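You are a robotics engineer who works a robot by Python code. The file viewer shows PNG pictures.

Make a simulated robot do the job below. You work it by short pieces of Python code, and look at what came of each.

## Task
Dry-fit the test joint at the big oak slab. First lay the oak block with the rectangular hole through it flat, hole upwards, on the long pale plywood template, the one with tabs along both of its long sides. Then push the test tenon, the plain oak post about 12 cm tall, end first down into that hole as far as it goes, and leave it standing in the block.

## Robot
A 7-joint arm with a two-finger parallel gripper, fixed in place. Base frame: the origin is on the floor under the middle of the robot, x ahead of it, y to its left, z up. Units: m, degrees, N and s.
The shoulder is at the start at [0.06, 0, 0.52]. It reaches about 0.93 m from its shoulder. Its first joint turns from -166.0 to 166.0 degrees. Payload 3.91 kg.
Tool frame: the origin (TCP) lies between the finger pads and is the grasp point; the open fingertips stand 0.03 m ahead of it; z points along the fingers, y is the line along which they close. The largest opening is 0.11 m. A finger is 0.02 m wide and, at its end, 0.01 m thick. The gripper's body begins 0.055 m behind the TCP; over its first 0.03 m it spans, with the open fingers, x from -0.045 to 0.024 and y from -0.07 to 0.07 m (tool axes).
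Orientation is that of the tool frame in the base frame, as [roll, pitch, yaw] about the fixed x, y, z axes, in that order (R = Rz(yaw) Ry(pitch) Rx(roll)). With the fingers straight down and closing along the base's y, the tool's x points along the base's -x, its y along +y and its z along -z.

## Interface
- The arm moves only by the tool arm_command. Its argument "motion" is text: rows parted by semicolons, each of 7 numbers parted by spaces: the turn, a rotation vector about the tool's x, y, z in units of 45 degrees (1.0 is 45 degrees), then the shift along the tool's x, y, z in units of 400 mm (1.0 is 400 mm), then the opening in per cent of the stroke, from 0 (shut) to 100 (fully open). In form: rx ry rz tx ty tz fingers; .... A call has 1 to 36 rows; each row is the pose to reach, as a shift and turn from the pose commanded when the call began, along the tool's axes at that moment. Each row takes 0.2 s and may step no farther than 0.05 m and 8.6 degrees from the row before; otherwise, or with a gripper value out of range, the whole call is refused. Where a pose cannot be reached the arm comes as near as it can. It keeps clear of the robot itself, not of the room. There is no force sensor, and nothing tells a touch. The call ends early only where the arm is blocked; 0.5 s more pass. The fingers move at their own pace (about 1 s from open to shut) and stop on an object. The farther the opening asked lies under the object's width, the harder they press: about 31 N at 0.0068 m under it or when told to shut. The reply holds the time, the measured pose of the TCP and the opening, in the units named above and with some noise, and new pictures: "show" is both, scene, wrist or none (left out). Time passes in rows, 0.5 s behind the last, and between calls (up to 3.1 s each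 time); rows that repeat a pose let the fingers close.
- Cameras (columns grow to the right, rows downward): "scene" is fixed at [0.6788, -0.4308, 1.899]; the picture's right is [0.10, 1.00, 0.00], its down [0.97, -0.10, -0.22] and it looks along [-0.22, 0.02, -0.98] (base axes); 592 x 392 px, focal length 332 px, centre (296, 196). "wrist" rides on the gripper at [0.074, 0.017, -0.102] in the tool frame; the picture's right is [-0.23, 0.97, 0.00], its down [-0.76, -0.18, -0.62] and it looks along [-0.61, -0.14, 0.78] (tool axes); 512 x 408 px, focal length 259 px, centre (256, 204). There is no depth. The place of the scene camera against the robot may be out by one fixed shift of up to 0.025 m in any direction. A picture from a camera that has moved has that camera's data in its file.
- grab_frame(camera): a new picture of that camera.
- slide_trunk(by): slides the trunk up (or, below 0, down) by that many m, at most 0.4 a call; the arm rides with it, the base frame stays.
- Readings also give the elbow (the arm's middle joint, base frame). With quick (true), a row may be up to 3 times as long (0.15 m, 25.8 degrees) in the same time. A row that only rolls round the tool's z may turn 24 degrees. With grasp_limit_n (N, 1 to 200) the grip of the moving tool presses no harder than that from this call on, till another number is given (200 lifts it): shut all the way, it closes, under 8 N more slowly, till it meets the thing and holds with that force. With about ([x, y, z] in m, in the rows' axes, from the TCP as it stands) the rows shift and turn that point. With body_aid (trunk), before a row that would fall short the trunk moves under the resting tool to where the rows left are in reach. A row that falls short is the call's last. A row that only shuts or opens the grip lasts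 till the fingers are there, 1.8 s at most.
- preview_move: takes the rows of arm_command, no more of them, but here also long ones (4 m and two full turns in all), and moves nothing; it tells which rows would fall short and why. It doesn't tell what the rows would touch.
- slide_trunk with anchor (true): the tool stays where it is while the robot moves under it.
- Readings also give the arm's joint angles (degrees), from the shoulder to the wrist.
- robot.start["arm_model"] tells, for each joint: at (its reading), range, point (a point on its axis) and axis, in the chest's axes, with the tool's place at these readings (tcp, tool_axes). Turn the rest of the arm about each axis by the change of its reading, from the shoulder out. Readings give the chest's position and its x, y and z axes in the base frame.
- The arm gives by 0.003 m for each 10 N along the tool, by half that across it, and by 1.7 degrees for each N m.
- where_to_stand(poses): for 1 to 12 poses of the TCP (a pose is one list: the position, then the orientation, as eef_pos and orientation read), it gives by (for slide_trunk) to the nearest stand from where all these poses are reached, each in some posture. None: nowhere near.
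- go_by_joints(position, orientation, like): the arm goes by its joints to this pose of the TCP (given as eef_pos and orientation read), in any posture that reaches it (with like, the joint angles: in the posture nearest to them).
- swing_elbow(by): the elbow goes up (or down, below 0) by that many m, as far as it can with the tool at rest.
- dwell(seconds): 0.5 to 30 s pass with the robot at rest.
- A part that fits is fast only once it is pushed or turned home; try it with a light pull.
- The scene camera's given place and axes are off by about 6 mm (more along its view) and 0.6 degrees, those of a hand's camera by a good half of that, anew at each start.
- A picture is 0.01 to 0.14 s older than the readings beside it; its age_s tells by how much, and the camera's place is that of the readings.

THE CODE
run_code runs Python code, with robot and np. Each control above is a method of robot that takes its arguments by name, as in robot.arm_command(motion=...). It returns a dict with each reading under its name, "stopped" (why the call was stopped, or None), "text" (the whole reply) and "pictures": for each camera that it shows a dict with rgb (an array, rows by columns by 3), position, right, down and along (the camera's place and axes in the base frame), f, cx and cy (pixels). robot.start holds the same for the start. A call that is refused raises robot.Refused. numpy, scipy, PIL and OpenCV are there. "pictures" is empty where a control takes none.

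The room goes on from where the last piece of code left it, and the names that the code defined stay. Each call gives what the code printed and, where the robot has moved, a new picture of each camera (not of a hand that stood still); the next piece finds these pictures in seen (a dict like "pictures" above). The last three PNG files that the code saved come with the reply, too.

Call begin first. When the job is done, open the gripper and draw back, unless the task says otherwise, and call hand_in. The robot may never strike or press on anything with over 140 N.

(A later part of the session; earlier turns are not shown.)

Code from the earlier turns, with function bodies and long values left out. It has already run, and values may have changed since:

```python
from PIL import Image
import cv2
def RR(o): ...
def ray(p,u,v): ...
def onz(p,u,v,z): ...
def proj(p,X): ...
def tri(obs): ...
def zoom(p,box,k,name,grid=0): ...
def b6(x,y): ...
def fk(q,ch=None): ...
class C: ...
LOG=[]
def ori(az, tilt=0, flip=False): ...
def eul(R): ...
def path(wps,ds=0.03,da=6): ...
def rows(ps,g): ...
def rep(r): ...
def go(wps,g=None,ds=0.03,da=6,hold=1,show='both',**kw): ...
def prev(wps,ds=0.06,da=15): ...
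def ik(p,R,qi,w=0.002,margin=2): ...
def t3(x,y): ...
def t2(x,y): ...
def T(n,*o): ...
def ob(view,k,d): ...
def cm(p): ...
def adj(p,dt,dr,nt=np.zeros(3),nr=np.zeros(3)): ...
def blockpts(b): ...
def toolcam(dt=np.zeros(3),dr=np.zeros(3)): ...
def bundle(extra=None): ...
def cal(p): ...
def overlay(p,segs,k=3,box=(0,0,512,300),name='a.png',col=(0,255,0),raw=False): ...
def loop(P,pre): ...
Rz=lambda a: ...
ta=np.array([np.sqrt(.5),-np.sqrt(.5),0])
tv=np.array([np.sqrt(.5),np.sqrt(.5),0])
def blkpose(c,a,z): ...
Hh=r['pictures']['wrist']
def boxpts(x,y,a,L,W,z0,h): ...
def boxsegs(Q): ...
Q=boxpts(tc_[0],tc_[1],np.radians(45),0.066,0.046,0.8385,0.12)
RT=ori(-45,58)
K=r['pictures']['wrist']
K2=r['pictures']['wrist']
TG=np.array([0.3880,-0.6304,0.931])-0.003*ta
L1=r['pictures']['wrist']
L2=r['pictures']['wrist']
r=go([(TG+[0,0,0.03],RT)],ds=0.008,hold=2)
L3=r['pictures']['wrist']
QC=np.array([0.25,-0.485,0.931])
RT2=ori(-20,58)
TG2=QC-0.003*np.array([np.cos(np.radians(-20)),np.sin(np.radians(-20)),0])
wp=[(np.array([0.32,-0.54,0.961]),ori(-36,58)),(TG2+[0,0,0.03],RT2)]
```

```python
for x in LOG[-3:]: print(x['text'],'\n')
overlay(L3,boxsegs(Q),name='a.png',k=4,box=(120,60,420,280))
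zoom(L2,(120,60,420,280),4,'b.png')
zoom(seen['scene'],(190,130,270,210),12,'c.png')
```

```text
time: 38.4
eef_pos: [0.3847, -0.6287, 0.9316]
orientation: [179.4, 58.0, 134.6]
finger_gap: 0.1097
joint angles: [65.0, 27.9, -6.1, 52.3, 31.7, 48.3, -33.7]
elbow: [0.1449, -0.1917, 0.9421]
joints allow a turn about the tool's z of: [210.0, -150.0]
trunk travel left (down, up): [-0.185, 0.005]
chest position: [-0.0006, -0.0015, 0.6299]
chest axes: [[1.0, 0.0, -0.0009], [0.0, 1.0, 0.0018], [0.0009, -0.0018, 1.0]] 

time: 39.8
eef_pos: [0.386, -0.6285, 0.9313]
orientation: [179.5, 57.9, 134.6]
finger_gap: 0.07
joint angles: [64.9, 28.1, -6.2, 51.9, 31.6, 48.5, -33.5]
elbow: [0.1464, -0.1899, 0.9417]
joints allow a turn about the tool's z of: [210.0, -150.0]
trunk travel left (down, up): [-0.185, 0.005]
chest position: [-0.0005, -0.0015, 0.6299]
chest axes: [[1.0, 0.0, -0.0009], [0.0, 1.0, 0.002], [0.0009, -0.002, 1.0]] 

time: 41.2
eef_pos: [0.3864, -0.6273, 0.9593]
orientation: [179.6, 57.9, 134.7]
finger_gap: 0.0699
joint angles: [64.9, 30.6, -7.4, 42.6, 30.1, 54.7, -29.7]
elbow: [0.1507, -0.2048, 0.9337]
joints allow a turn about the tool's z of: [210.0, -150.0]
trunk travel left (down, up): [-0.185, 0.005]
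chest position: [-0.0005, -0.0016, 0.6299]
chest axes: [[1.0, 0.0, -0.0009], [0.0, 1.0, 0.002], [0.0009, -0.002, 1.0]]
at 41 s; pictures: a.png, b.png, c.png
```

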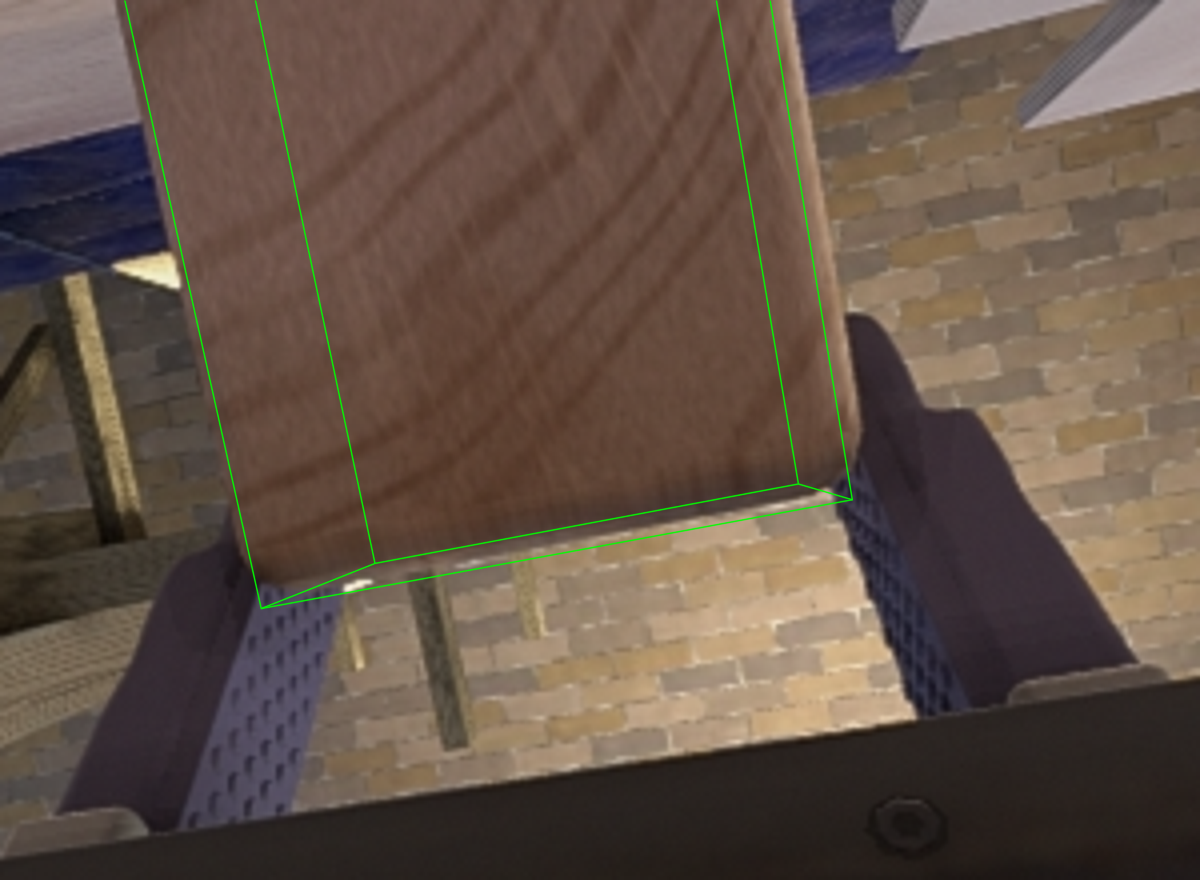

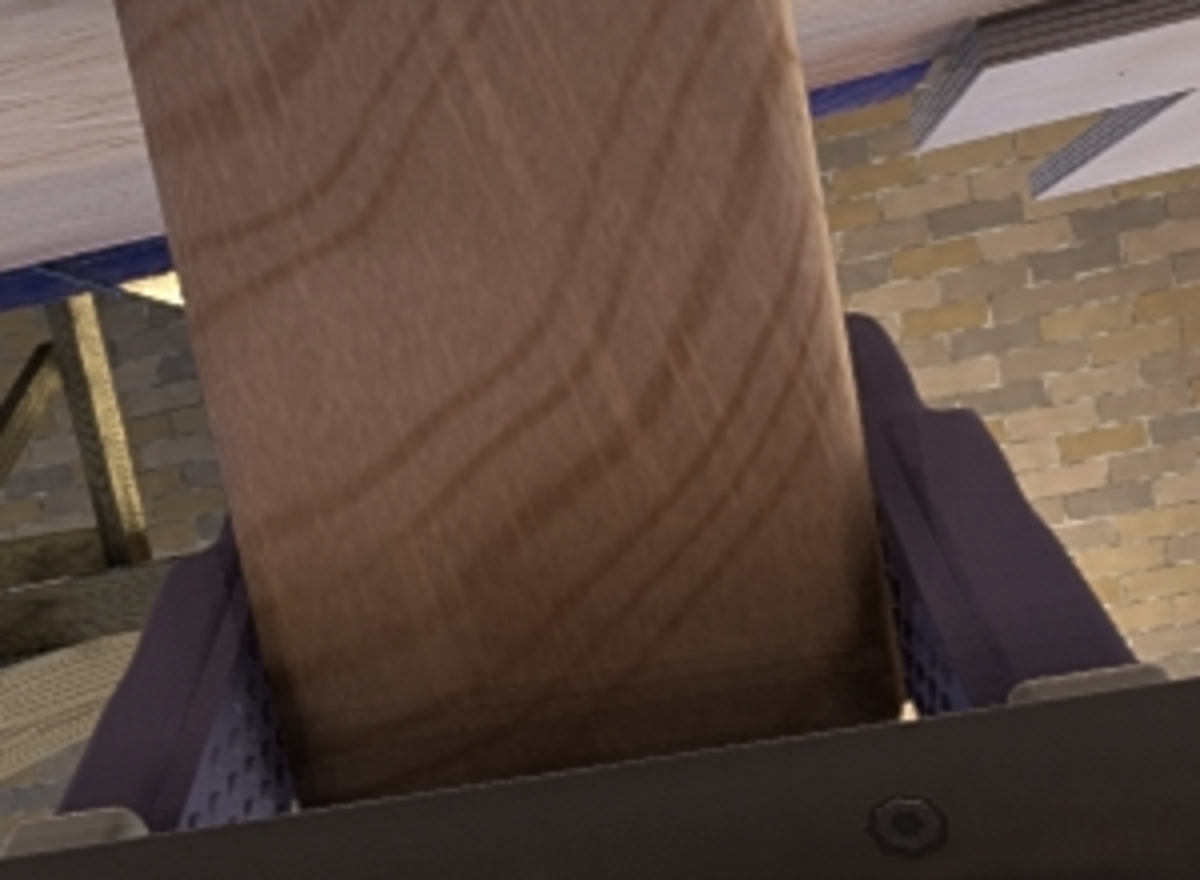

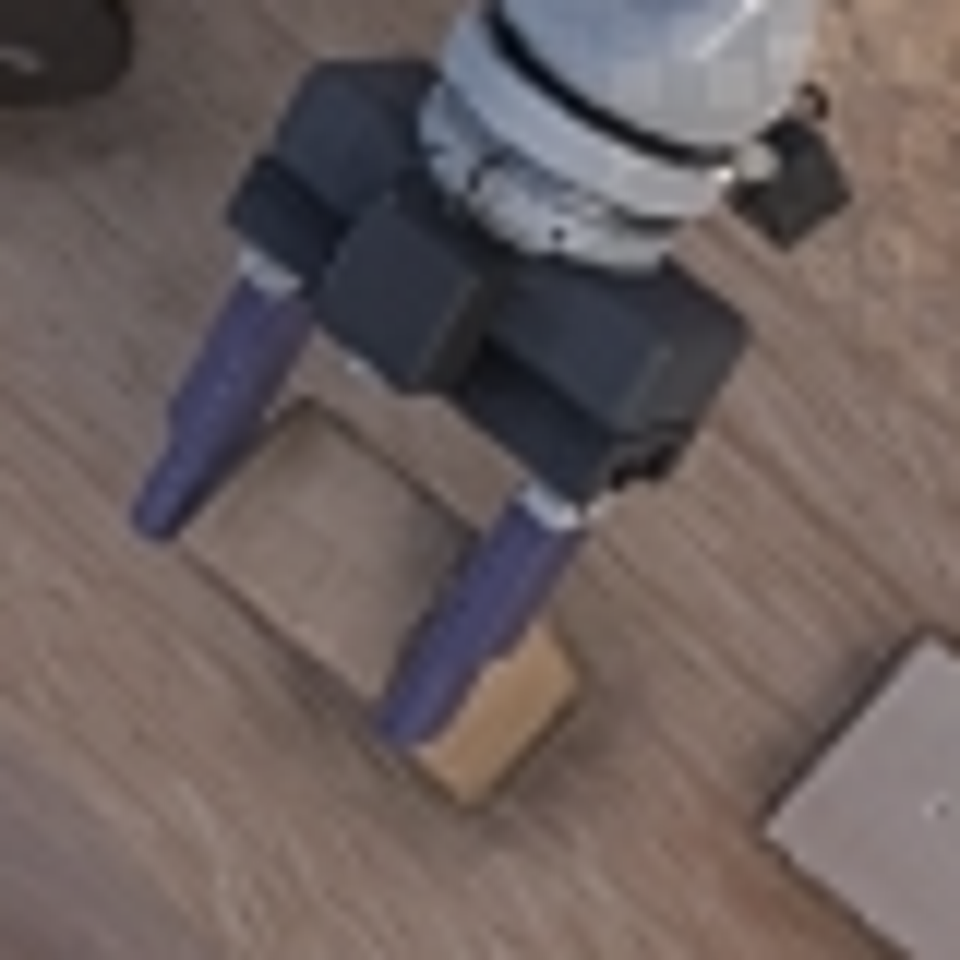

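```python
from scipy.ndimage import map_coordinates,gaussian_filter
def side(ims,box,k,name):
    Image.fromarray(np.hstack([np.array(Image.fromarray(p['rgb']).crop(box).resize(((box[2]-box[0])*k,(box[3]-box[1])*k),Image.BICUBIC)) for p in ims])).save(name)
side([L1,L2,L3],(120,0,370,280),2,'a.png')
# face texture motion L1->L2, L2->L3
def gray(p): 
    g=p['rgb'].astype(np.float32).mean(2);return gaussian_filter(g,0.8)-gaussian_filter(g,8)
def facemap(p,n0,res=0.0005):
    c=cal(p);u=np.arange(-0.04,0.04,res);z=np.arange(0.965,0.84,-res)
    U,Z=np.meshgrid(u,z);Xw=np.array([0.3880,-0.6304,0])+n0*ta+U[...,None]*tv+Z[...,None]*np.array([0,0,1.])
    uv=proj(c,Xw.reshape(-1,3)).reshape(*U.shape,2)-0.5
    return cv2.remap(p['rgb'],uv[...,0].astype(np.float32),uv[...,1].astype(np.float32),cv2.INTER_CUBIC)
Image.fromarray(np.hstack([facemap(p,-0.023,0.00025) for p in (K,K2,L1,L2,L3)])).save('b.png')
overlay(K,boxsegs(Q),k=8,box=(120,80,280,220),name='c.png')
```

```text
at 41 s; pictures: a.png, b.png, c.png
```

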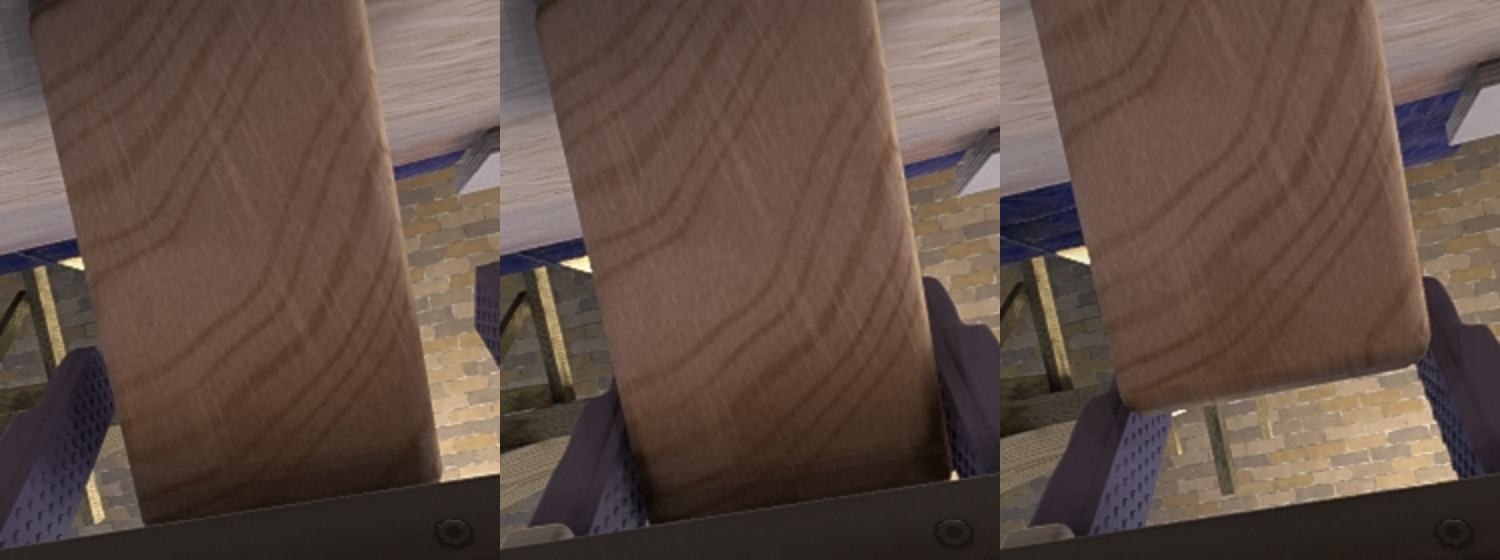

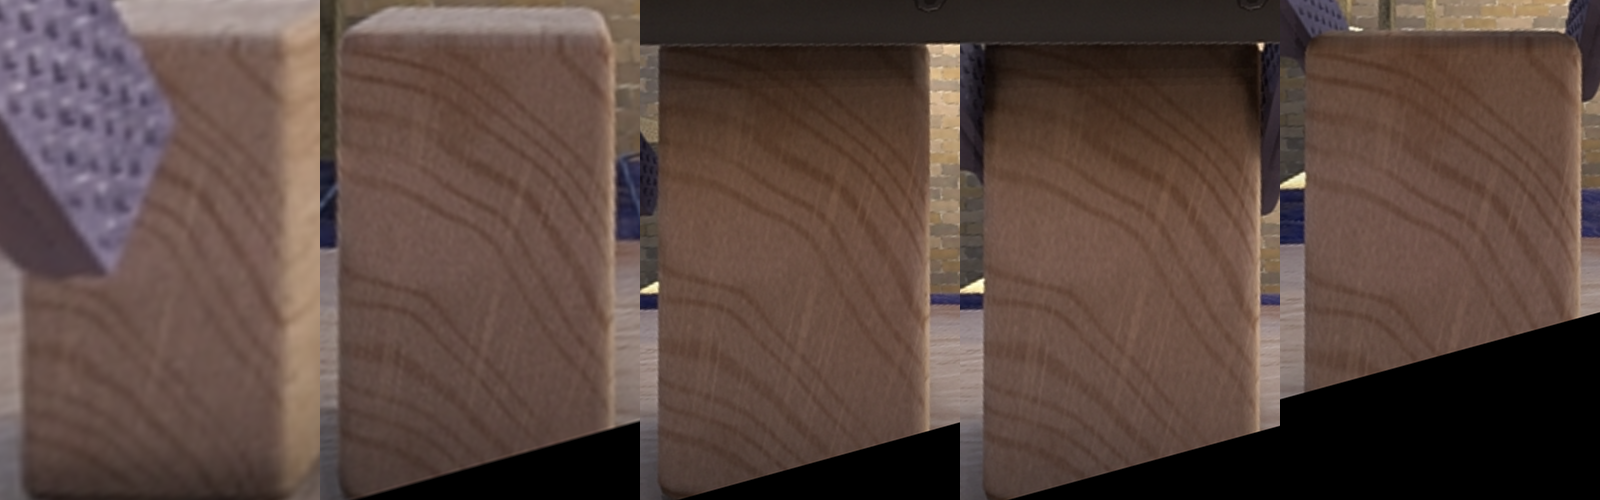

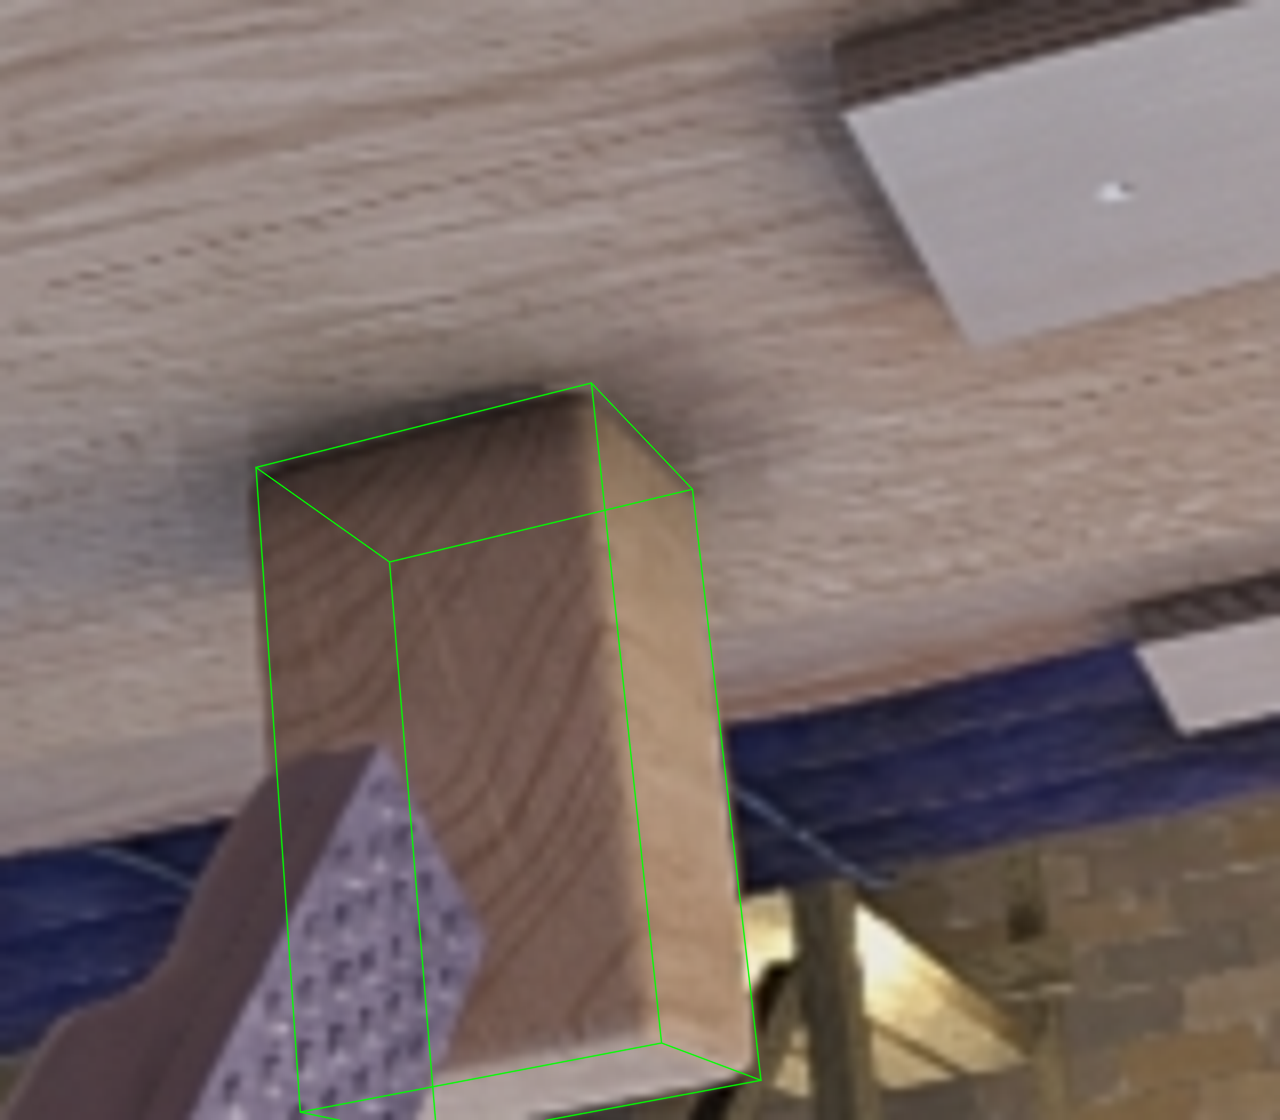

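```python
r=go([(C.p,RT)],g=100,hold=2);M0=r['pictures']['wrist']
TG=np.array([0.3880,-0.6304,0.929])-0.004*ta
r=go([(TG,RT)],ds=0.008,hold=3);M1=r['pictures']['wrist']
r=go([(TG,RT)],g=0,hold=8);M2=r['pictures']['wrist']
r=go([(TG+[0,0,0.006],RT)],ds=0.002,hold=3);M3=r['pictures']['wrist']
side([M1,M2,M3],(120,0,370,280),2,'a.png')
Image.fromarray(np.hstack([facemap(p,-0.023,0.00025) for p in (L3,M0,M1,M2,M3)])).save('b.png')
```

```text
t 42.3 pos [ 0.3864 -0.6273  0.9591] err mm [ 0.5  1.  -1.9] rot err [ 0.22 -0.08  0.04] gap 0.1097 q [64.9, 30.7, -7.4, 42.4, 30.1, 54.8, -29.6] elb [0.1513, -0.2047, 0.9331] chest 0.6299 stopped None
t 44.0 pos [ 0.3854 -0.6283  0.9289] err mm [ 0.2 -0.7 -0.1] rot err [ 0.29 -0.01 -0.06] gap 0.1097 q [65.0, 27.8, -6.1, 52.6, 31.5, 48.1, -33.7] elb [0.146, -0.1925, 0.9422] chest 0.6299 stopped None
t 46.4 pos [ 0.3853 -0.6267  0.9281] err mm [ 0.1  0.9 -0.9] rot err [ 0.34 -0.34  0.06] gap 0.0699 q [65.2, 27.7, -5.8, 53.0, 31.9, 47.8, -34.0] elb [0.1445, -0.1881, 0.9435] chest 0.6299 stopped None
t 47.9 pos [ 0.3861 -0.6292  0.9333] err mm [ 0.9 -1.6 -1.7] rot err [ 0.08 -0.22  0.14] gap 0.0699 q [65.0, 28.1, -6.1, 51.4, 31.5, 48.7, -33.4] elb [0.1444, -0.1921, 0.9436] chest 0.6299 stopped None
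at 48 s; pictures: scene, wrist, a.png, b.png
```

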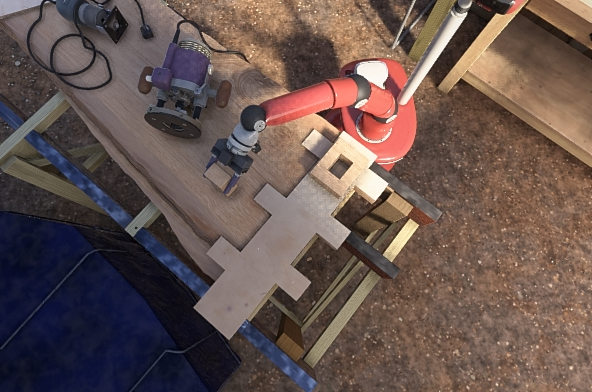

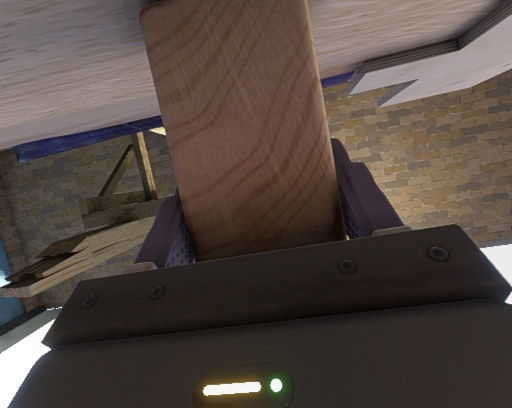

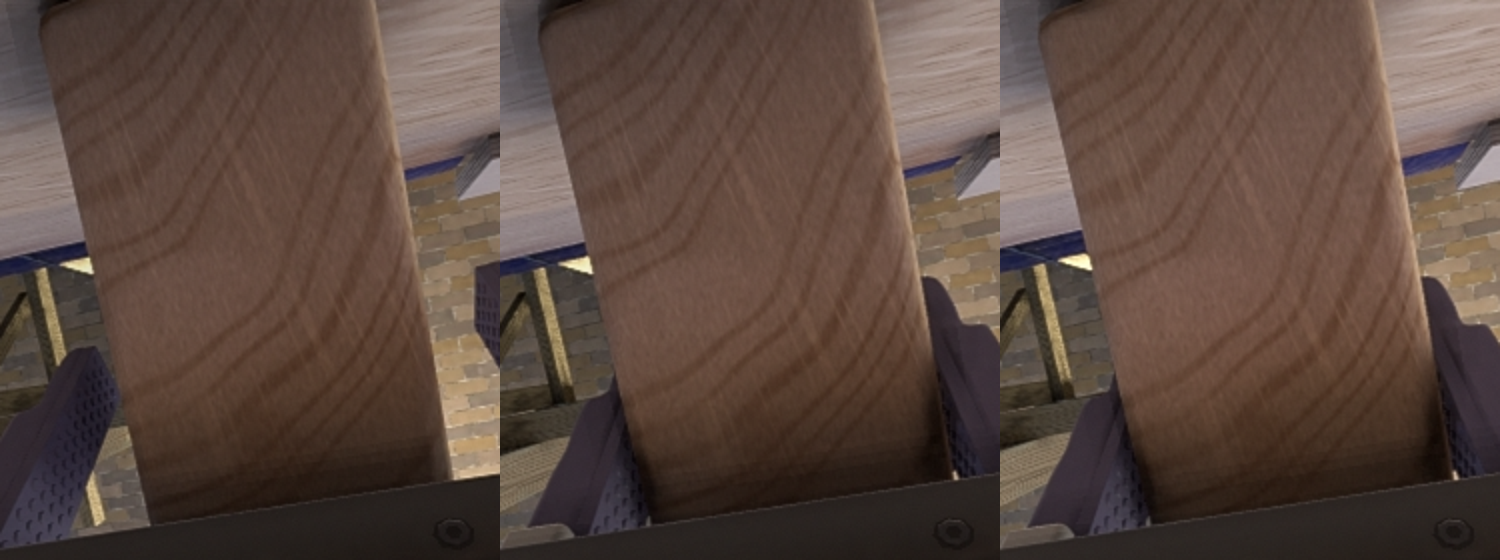

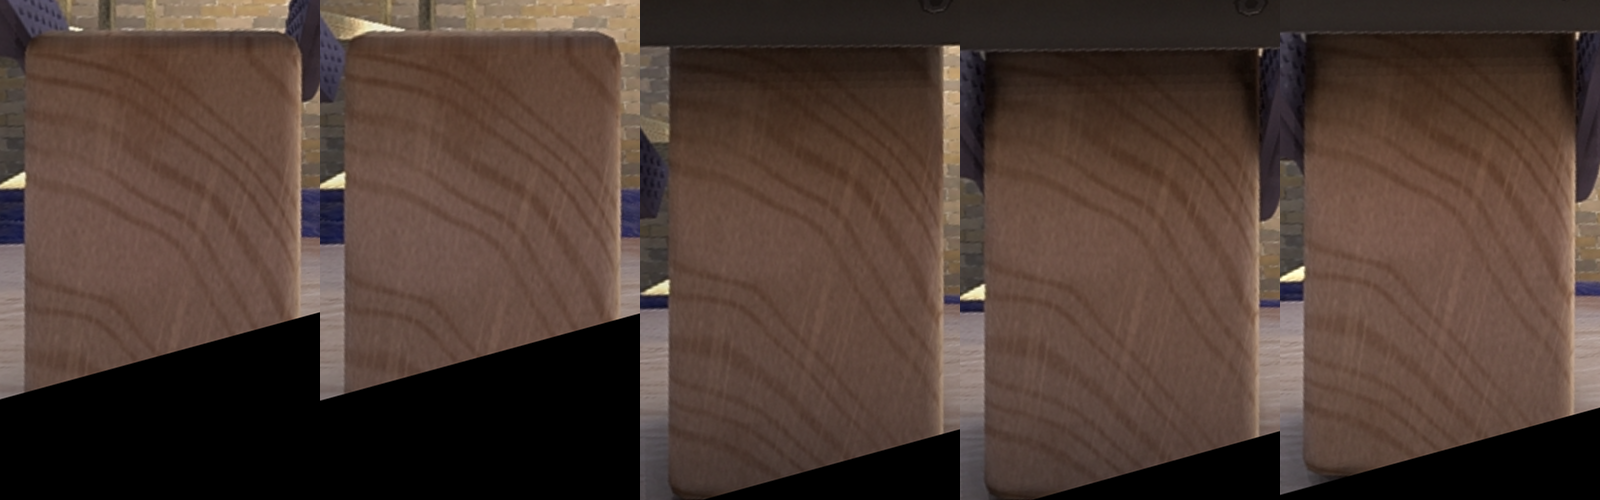

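```python
r=go([(TG+[0,0,0.015],RT)],ds=0.003,hold=6);M4=r['pictures']['wrist']
side([M2,M3,M4],(120,0,370,280),2,'a.png')
def flow(p,q,box=(175,40,300,230)):
    a=gray(p);b=gray(q);pts=np.array([[x,y] for y in(50,120,190) for x in (215,275)],np.float32)
    out=[]
    for x,y in pts.astype(int):
        t=a[y-20:y+21,x-20:x+21];S=b[max(0,y-45):y+46,x-35:x+36];m=cv2.matchTemplate(S,t,cv2.TM_CCOEFF_NORMED);j,i=np.unravel_index(m.argmax(),m.shape)
        out.append((int(i-15),int(j+max(0,y-45)-(y-20)),round(float(m.max()),2)))
    return out
print(flow(M2,M3),flow(M3,M4))
```

```text
t 50.0 pos [ 0.3849 -0.6275  0.9439] err mm [-0.3  0.1 -0.1] rot err [ 0.08 -0.22  0.14] gap 0.0699 q [65.0, 28.6, -6.5, 49.0, 31.0, 50.4, -32.3] elb [0.1476, -0.1956, 0.9425] chest 0.6299 stopped None
[(0, 0, 0.99), (0, 0, 0.97), (0, 0, 0.99), (0, 0, 0.99), (0, 0, 0.98), (0, 0, 0.98)] [(0, 0, 0.99), (0, 0, 0.98), (0, 0, 0.99), (0, 0, 0.99), (0, 0, 0.99), (0, 0, 0.99)]
at 50 s; pictures: scene, wrist, a.png
```

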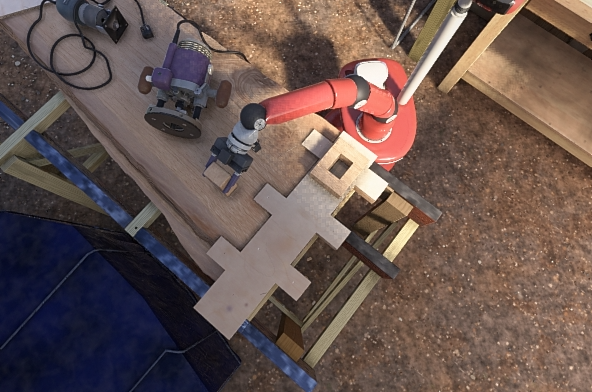

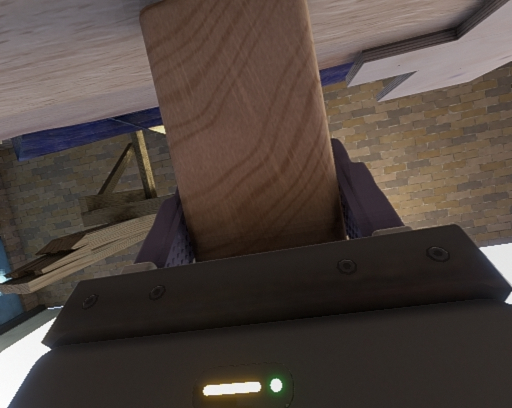

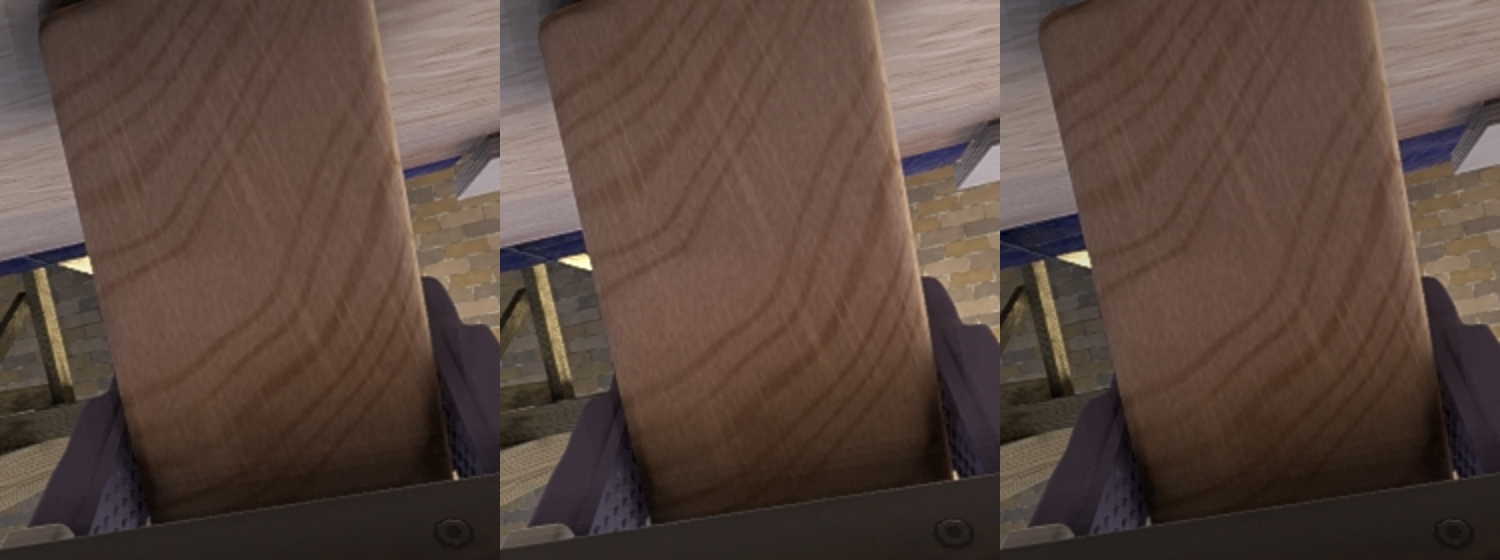

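```python
h2=np.array([np.cos(np.radians(-20)),np.sin(np.radians(-20)),0])
QC=np.array([0.25,-0.49,0.929]);TG2=QC-0.004*h2
wp=[(np.array([0.315,-0.56,0.944]),ori(-36,58)),(TG2+[0,0,0.015],RT2)]
r=go(wp[:1],ds=0.012,da=3,hold=1);print(flow(M4,r['pictures']['wrist']))
r=go(wp[1:],ds=0.012,da=2.5,hold=2);M5=r['pictures']['wrist'];print(flow(M4,M5))
zoom(r['pictures']['scene'],(170,40,430,230),4,'c.png')
```

```text
t 52.3 pos [ 0.314  -0.5607  0.9438] err mm [-1.  -0.7 -0.2] rot err [0.29 0.04 0.24] gap 0.0699 q [75.5, 14.6, -0.9, 69.9, 43.3, 53.9, -53.2] elb [0.0942, -0.1246, 0.9857] chest 0.6299 stopped None
[(0, 0, 0.99), (0, 0, 0.98), (0, 0, 0.99), (0, 0, 0.99), (0, 0, 0.98), (0, 0, 0.98)]
t 55.2 pos [ 0.2456 -0.4896  0.9442] err mm [-0.6 -1.   0.2] rot err [ 0.36 -0.24  0.08] gap 0.0699 q [85.6, 7.5, -1.7, 79.4, 55.5, 72.8, -74.7] elb [0.0648, -0.0887, 0.9972] chest 0.6299 stopped None
[(0, 0, 0.99), (0, 0, 0.98), (0, 0, 0.99), (0, 0, 0.99), (0, 0, 0.97), (0, 0, 0.97)]
at 55 s; pictures: scene, wrist, c.png
```

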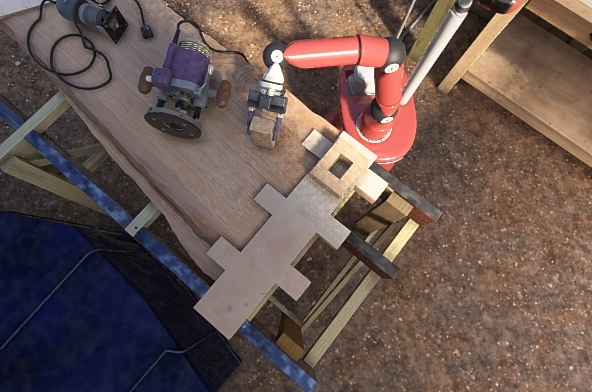

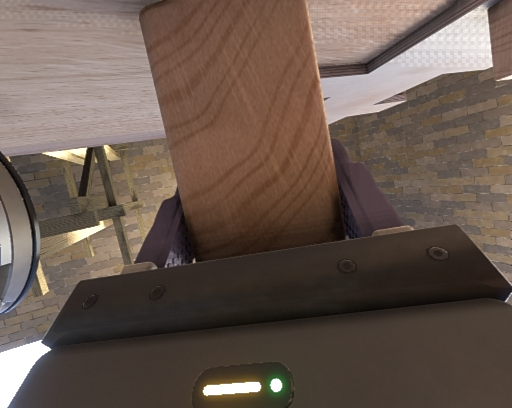

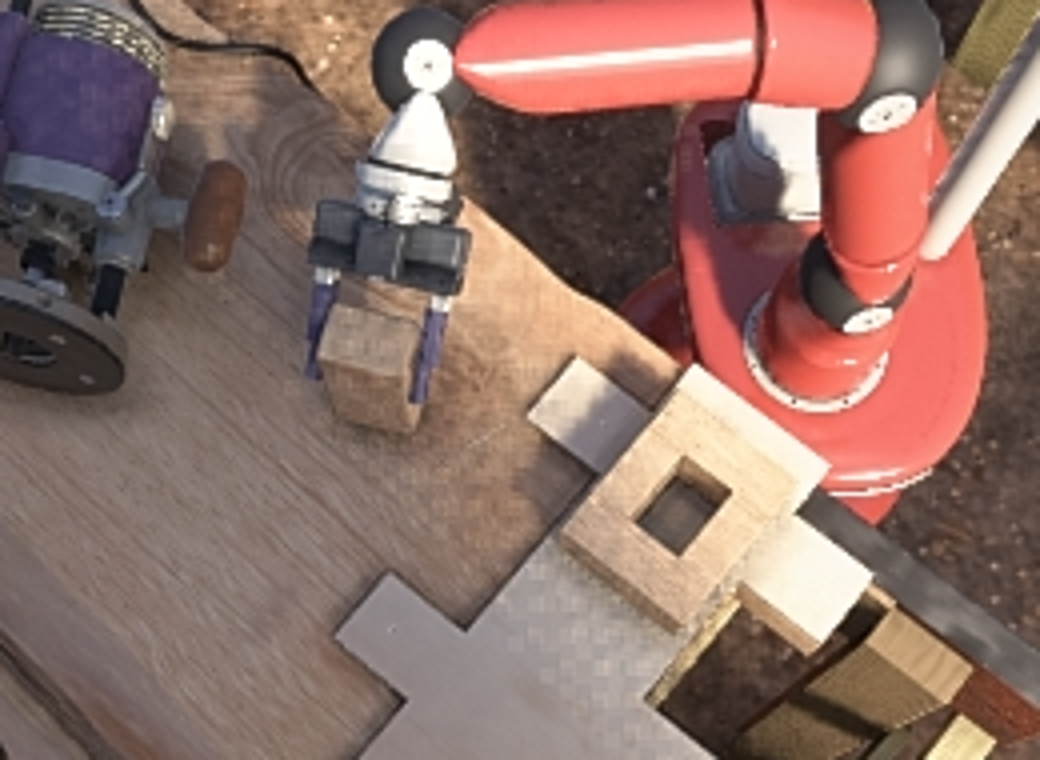

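```python
r=go([(TG2-[0,0,0.0005],RT2)],ds=0.003,hold=2);print(flow(M4,r['pictures']['wrist']))
r=go([(C.p,RT2)],g=100,hold=3);N1=r['pictures']['wrist'];print(flow(M4,N1))
r=go([(TG2-0.09*RT2[:,2],RT2)],ds=0.012,hold=2);N2=r['pictures']['wrist']
Q2=boxpts(QC[0],QC[1],np.radians(70),0.070,0.05,0.8385,0.12)
overlay(N2,boxsegs(Q2),k=3,name='a.png')
```

```text
t 56.8 pos [ 0.2463 -0.4889  0.9288] err mm [ 0.1 -0.3  0.3] rot err [ 0.36 -0.24  0.08] gap 0.0699 q [85.5, 7.1, -1.8, 82.6, 56.2, 71.2, -77.0] elb [0.0644, -0.0835, 0.9951] chest 0.6299 stopped None
[(0, 0, 0.99), (0, 0, 0.98), (0, 0, 0.99), (0, 0, 0.99), (0, 0, 0.97), (0, 0, 0.97)]
t 58.2 pos [ 0.2463 -0.4888  0.929 ] err mm [ 0.1 -0.2  0.5] rot err [ 0.41 -0.26  0.06] gap 0.1099 q [85.5, 7.1, -1.8, 82.5, 56.2, 71.3, -76.9] elb [0.0644, -0.0835, 0.9951] chest 0.6299 stopped None
[(0, -1, 0.97), (0, -1, 0.93), (0, -1, 0.97), (0, -1, 0.97), (0, -1, 0.92), (0, -1, 0.97)]
t 60.3 pos [ 0.1746 -0.4622  0.9762] err mm [ 0.1  0.3 -0.5] rot err [ 0.33 -0.33  0.08] gap 0.1099 q [90.9, 4.7, -6.8, 77.5, 57.2, 84.0, -76.5] elb [0.0533, -0.067, 1.0004] chest 0.6303 stopped None
at 60 s; pictures: scene, wrist, a.png
```

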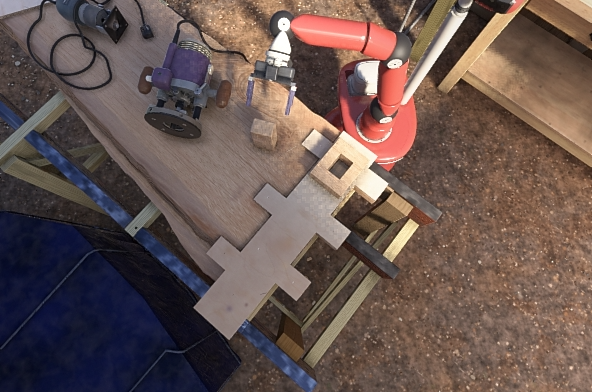

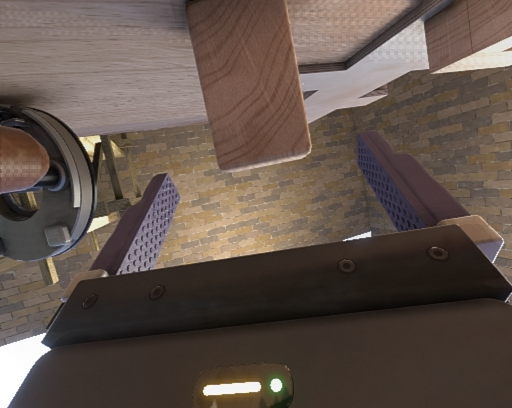

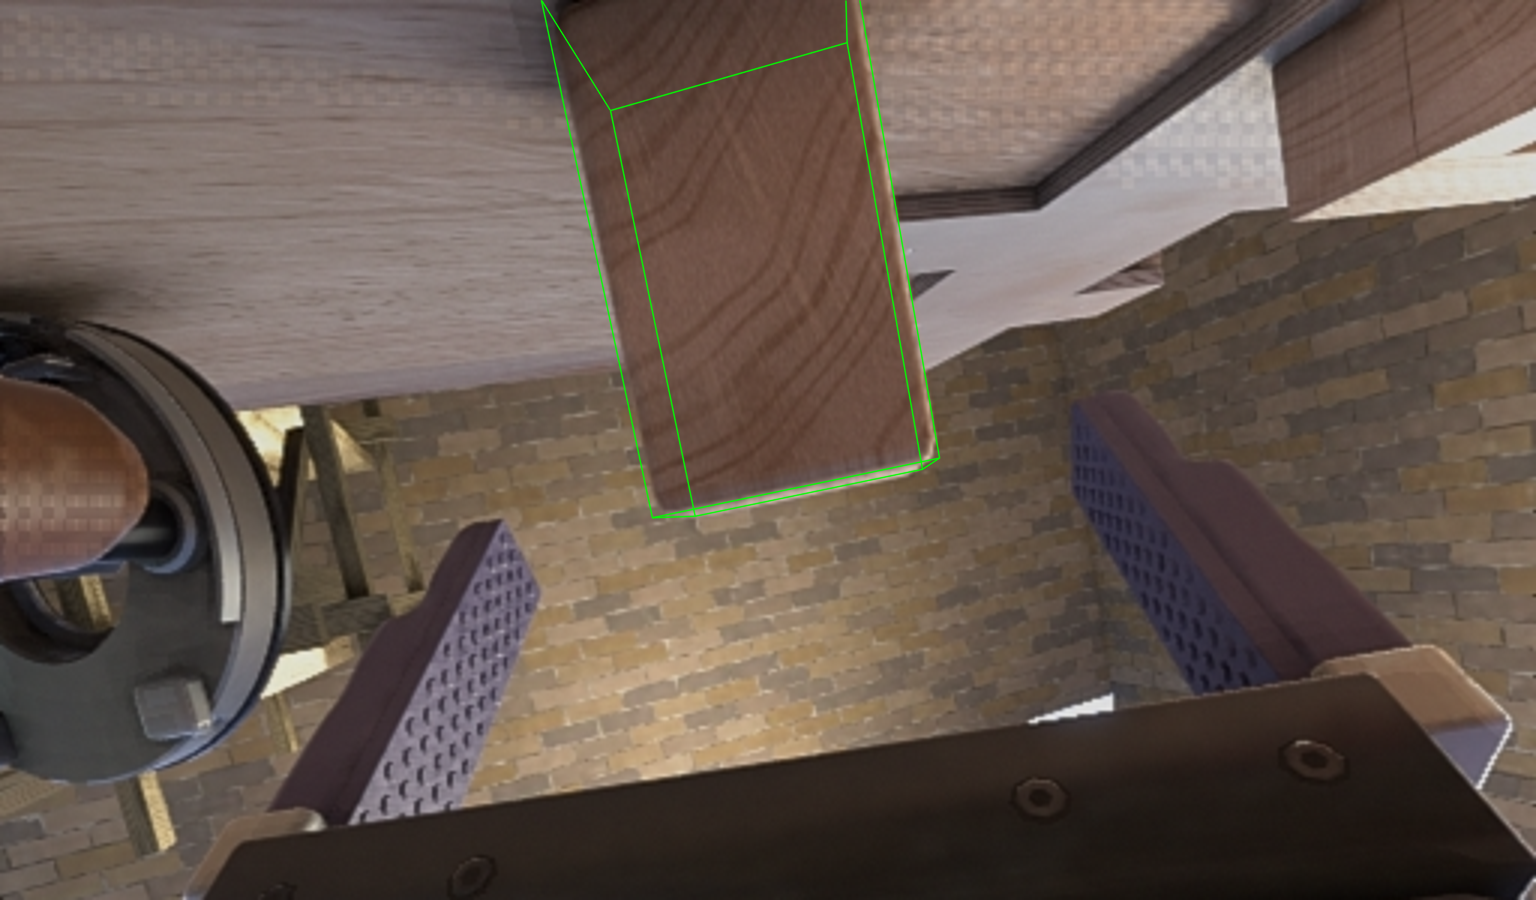

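```python
h3=np.array([np.cos(np.radians(-110)),np.sin(np.radians(-110)),0])
RT3=ori(-110,21);TG3=np.array([0.25,-0.49,0.934])-0.004*h3
wp=[((0.18,-0.44,1.03),ori(-30,52)),((0.22,-0.42,1.04),ori(-68,35)),((0.265,-0.42,1.025),ori(-105,28)),(TG3-0.08*RT3[:,2],RT3)]
print(wp[-1][0]);prev(wp+[(TG3,RT3),(TG3+[0,0,0.03],RT3),((0.30,-0.40,0.995),ori(-85,21)),((0.372,-0.259,1.01),ori(-45,21))],ds=0.08,da=20)
```

```text
[ 0.26117361 -0.45930077  1.00868643]
would fall short: row 7 (row 7: joint 6 at its end (1 is at the shoulder); short by 0.008 m and 2.0 degrees; another posture of the arm reaches the last pose; with body_aid the robot looks for a place from which the rows are in reach)
at 60 s; pictures: scene, wrist
```

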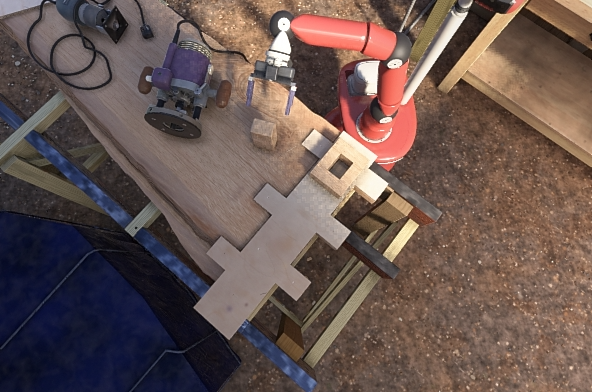

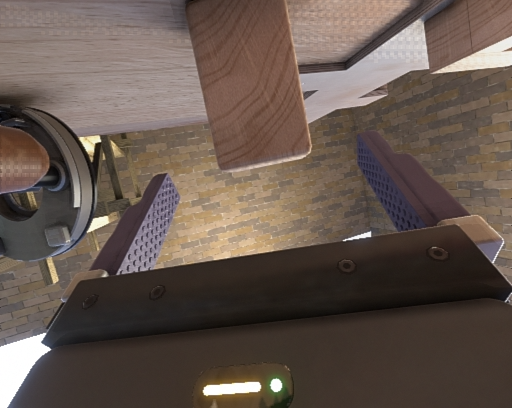

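```python
wp=[((0.18,-0.44,1.03),ori(-30,52)),((0.22,-0.41,1.035),ori(-68,35)),((0.268,-0.40,1.01),ori(-103,27)),(np.r_[(TG3-0.06*h3)[:2],0.98],RT3)]
prev(wp+[(TG3,RT3),(TG3+[0,0,0.03],RT3),((0.28,-0.40,0.995),ori(-85,21)),((0.30,-0.35,1.01),ori(-65,21)),((0.372,-0.259,1.01),ori(-45,21))],ds=0.08,da=20)
```

```text
every row is in reach
at 60 s; pictures: scene, wrist
```

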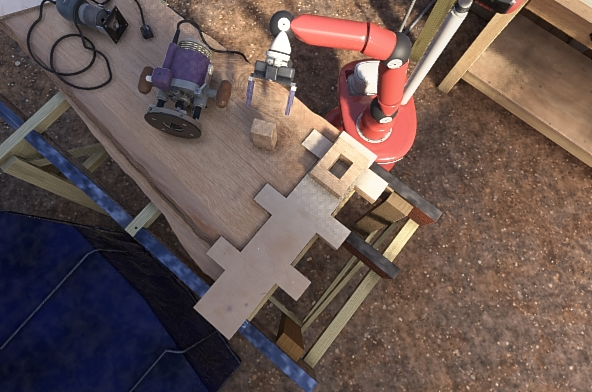

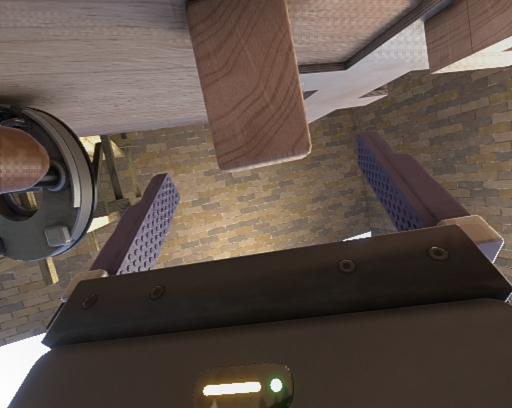

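```python
r=go(wp[:2],ds=0.02,da=5,hold=2);O1=r['pictures']['wrist']
r=go(wp[2:],ds=0.02,da=5,hold=3);O2=r['pictures']['wrist']
overlay(O1,boxsegs(Q2),k=3,name='a.png');overlay(O2,boxsegs(Q2),k=3,name='b.png')
```

```text
t 63.5 pos [ 0.2209 -0.4112  1.0358] err mm [ 0.9 -1.2  0.8] rot err [ 0.03 -0.34  0.13] gap 0.1099 q [76.0, -0.3, 6.7, 61.9, 1.1, 83.3, -1.1] elb [0.0736, -0.0336, 1.0053] chest 0.6303 stopped None
t 67.2 pos [ 0.2717 -0.4303  0.9802] err mm [-0.2 -0.4  0.2] rot err [-0. -0. -0.] gap 0.1099 q [66.2, 16.7, 15.7, 46.0, -22.9, 105.1, 49.8] elb [0.1273, -0.125, 0.9784] chest 0.6304 stopped None
at 67 s; pictures: scene, wrist, a.png, b.png
```

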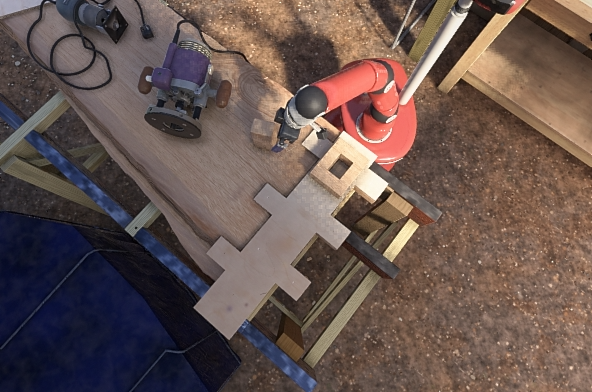

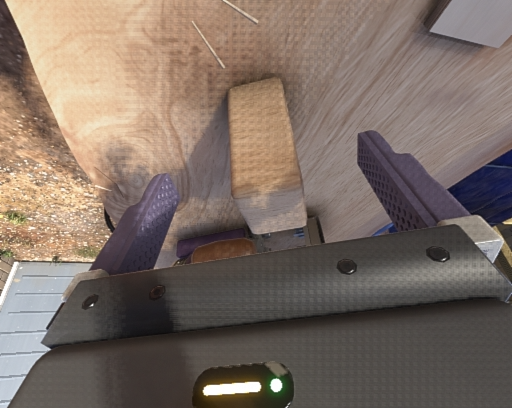

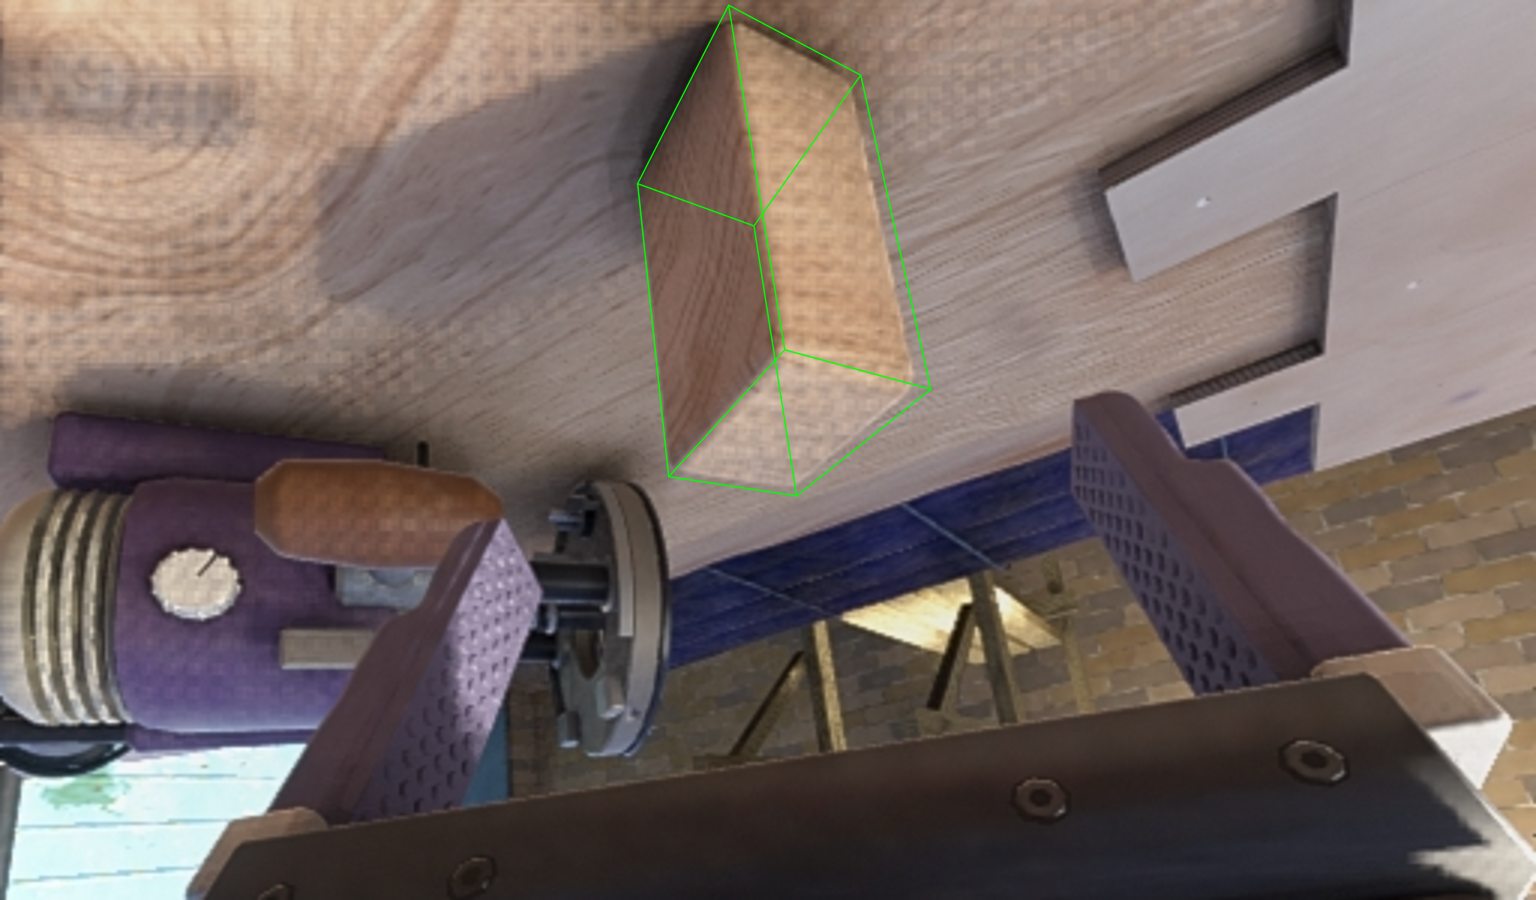

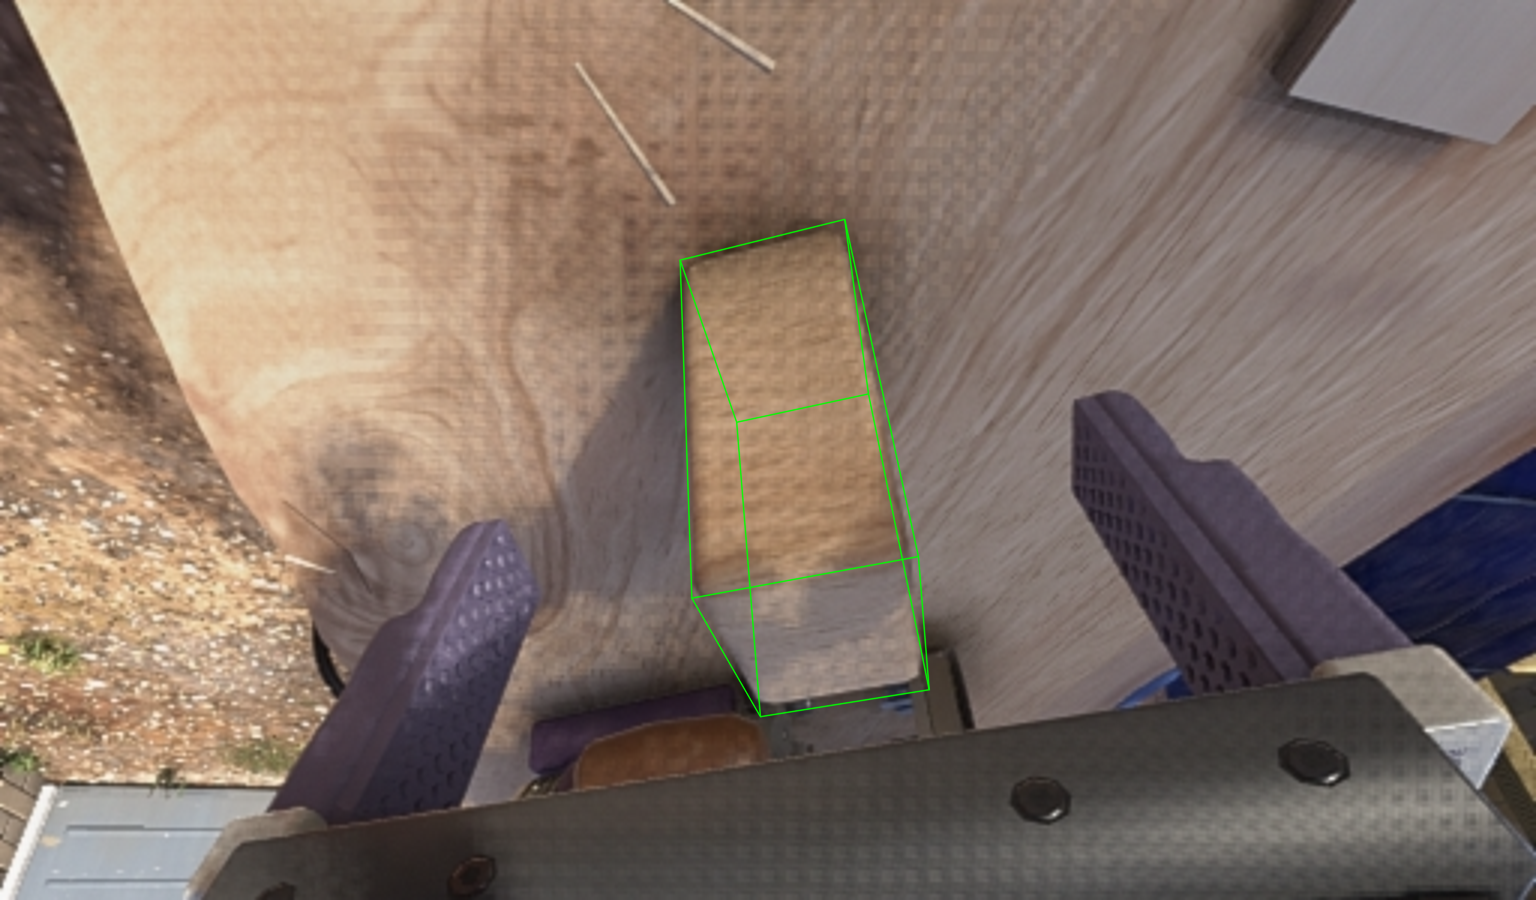

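```python
n3=np.array([np.cos(np.radians(-20)),np.sin(np.radians(-20)),0])
TG3=np.array([0.25,-0.49,0.934])-0.004*h3-0.0008*n3
r=go([(TG3+[0,0,0.02]-0.012*h3,RT3),(TG3,RT3)],g=80,ds=0.01,hold=3);O3=r['pictures']['wrist']
overlay(O3,boxsegs(Q2),k=3,name='b.png')
```

```text
t 70.1 pos [ 0.2512 -0.4855  0.9329] err mm [ 0.6  0.5 -1.1] rot err [ 0.03  0.09 -0.04] gap 0.0877 q [70.8, 19.2, 13.6, 51.1, -20.7, 96.2, 46.7] elb [0.1188, -0.1487, 0.9716] chest 0.6304 stopped None
at 70 s; pictures: scene, wrist, b.png
```

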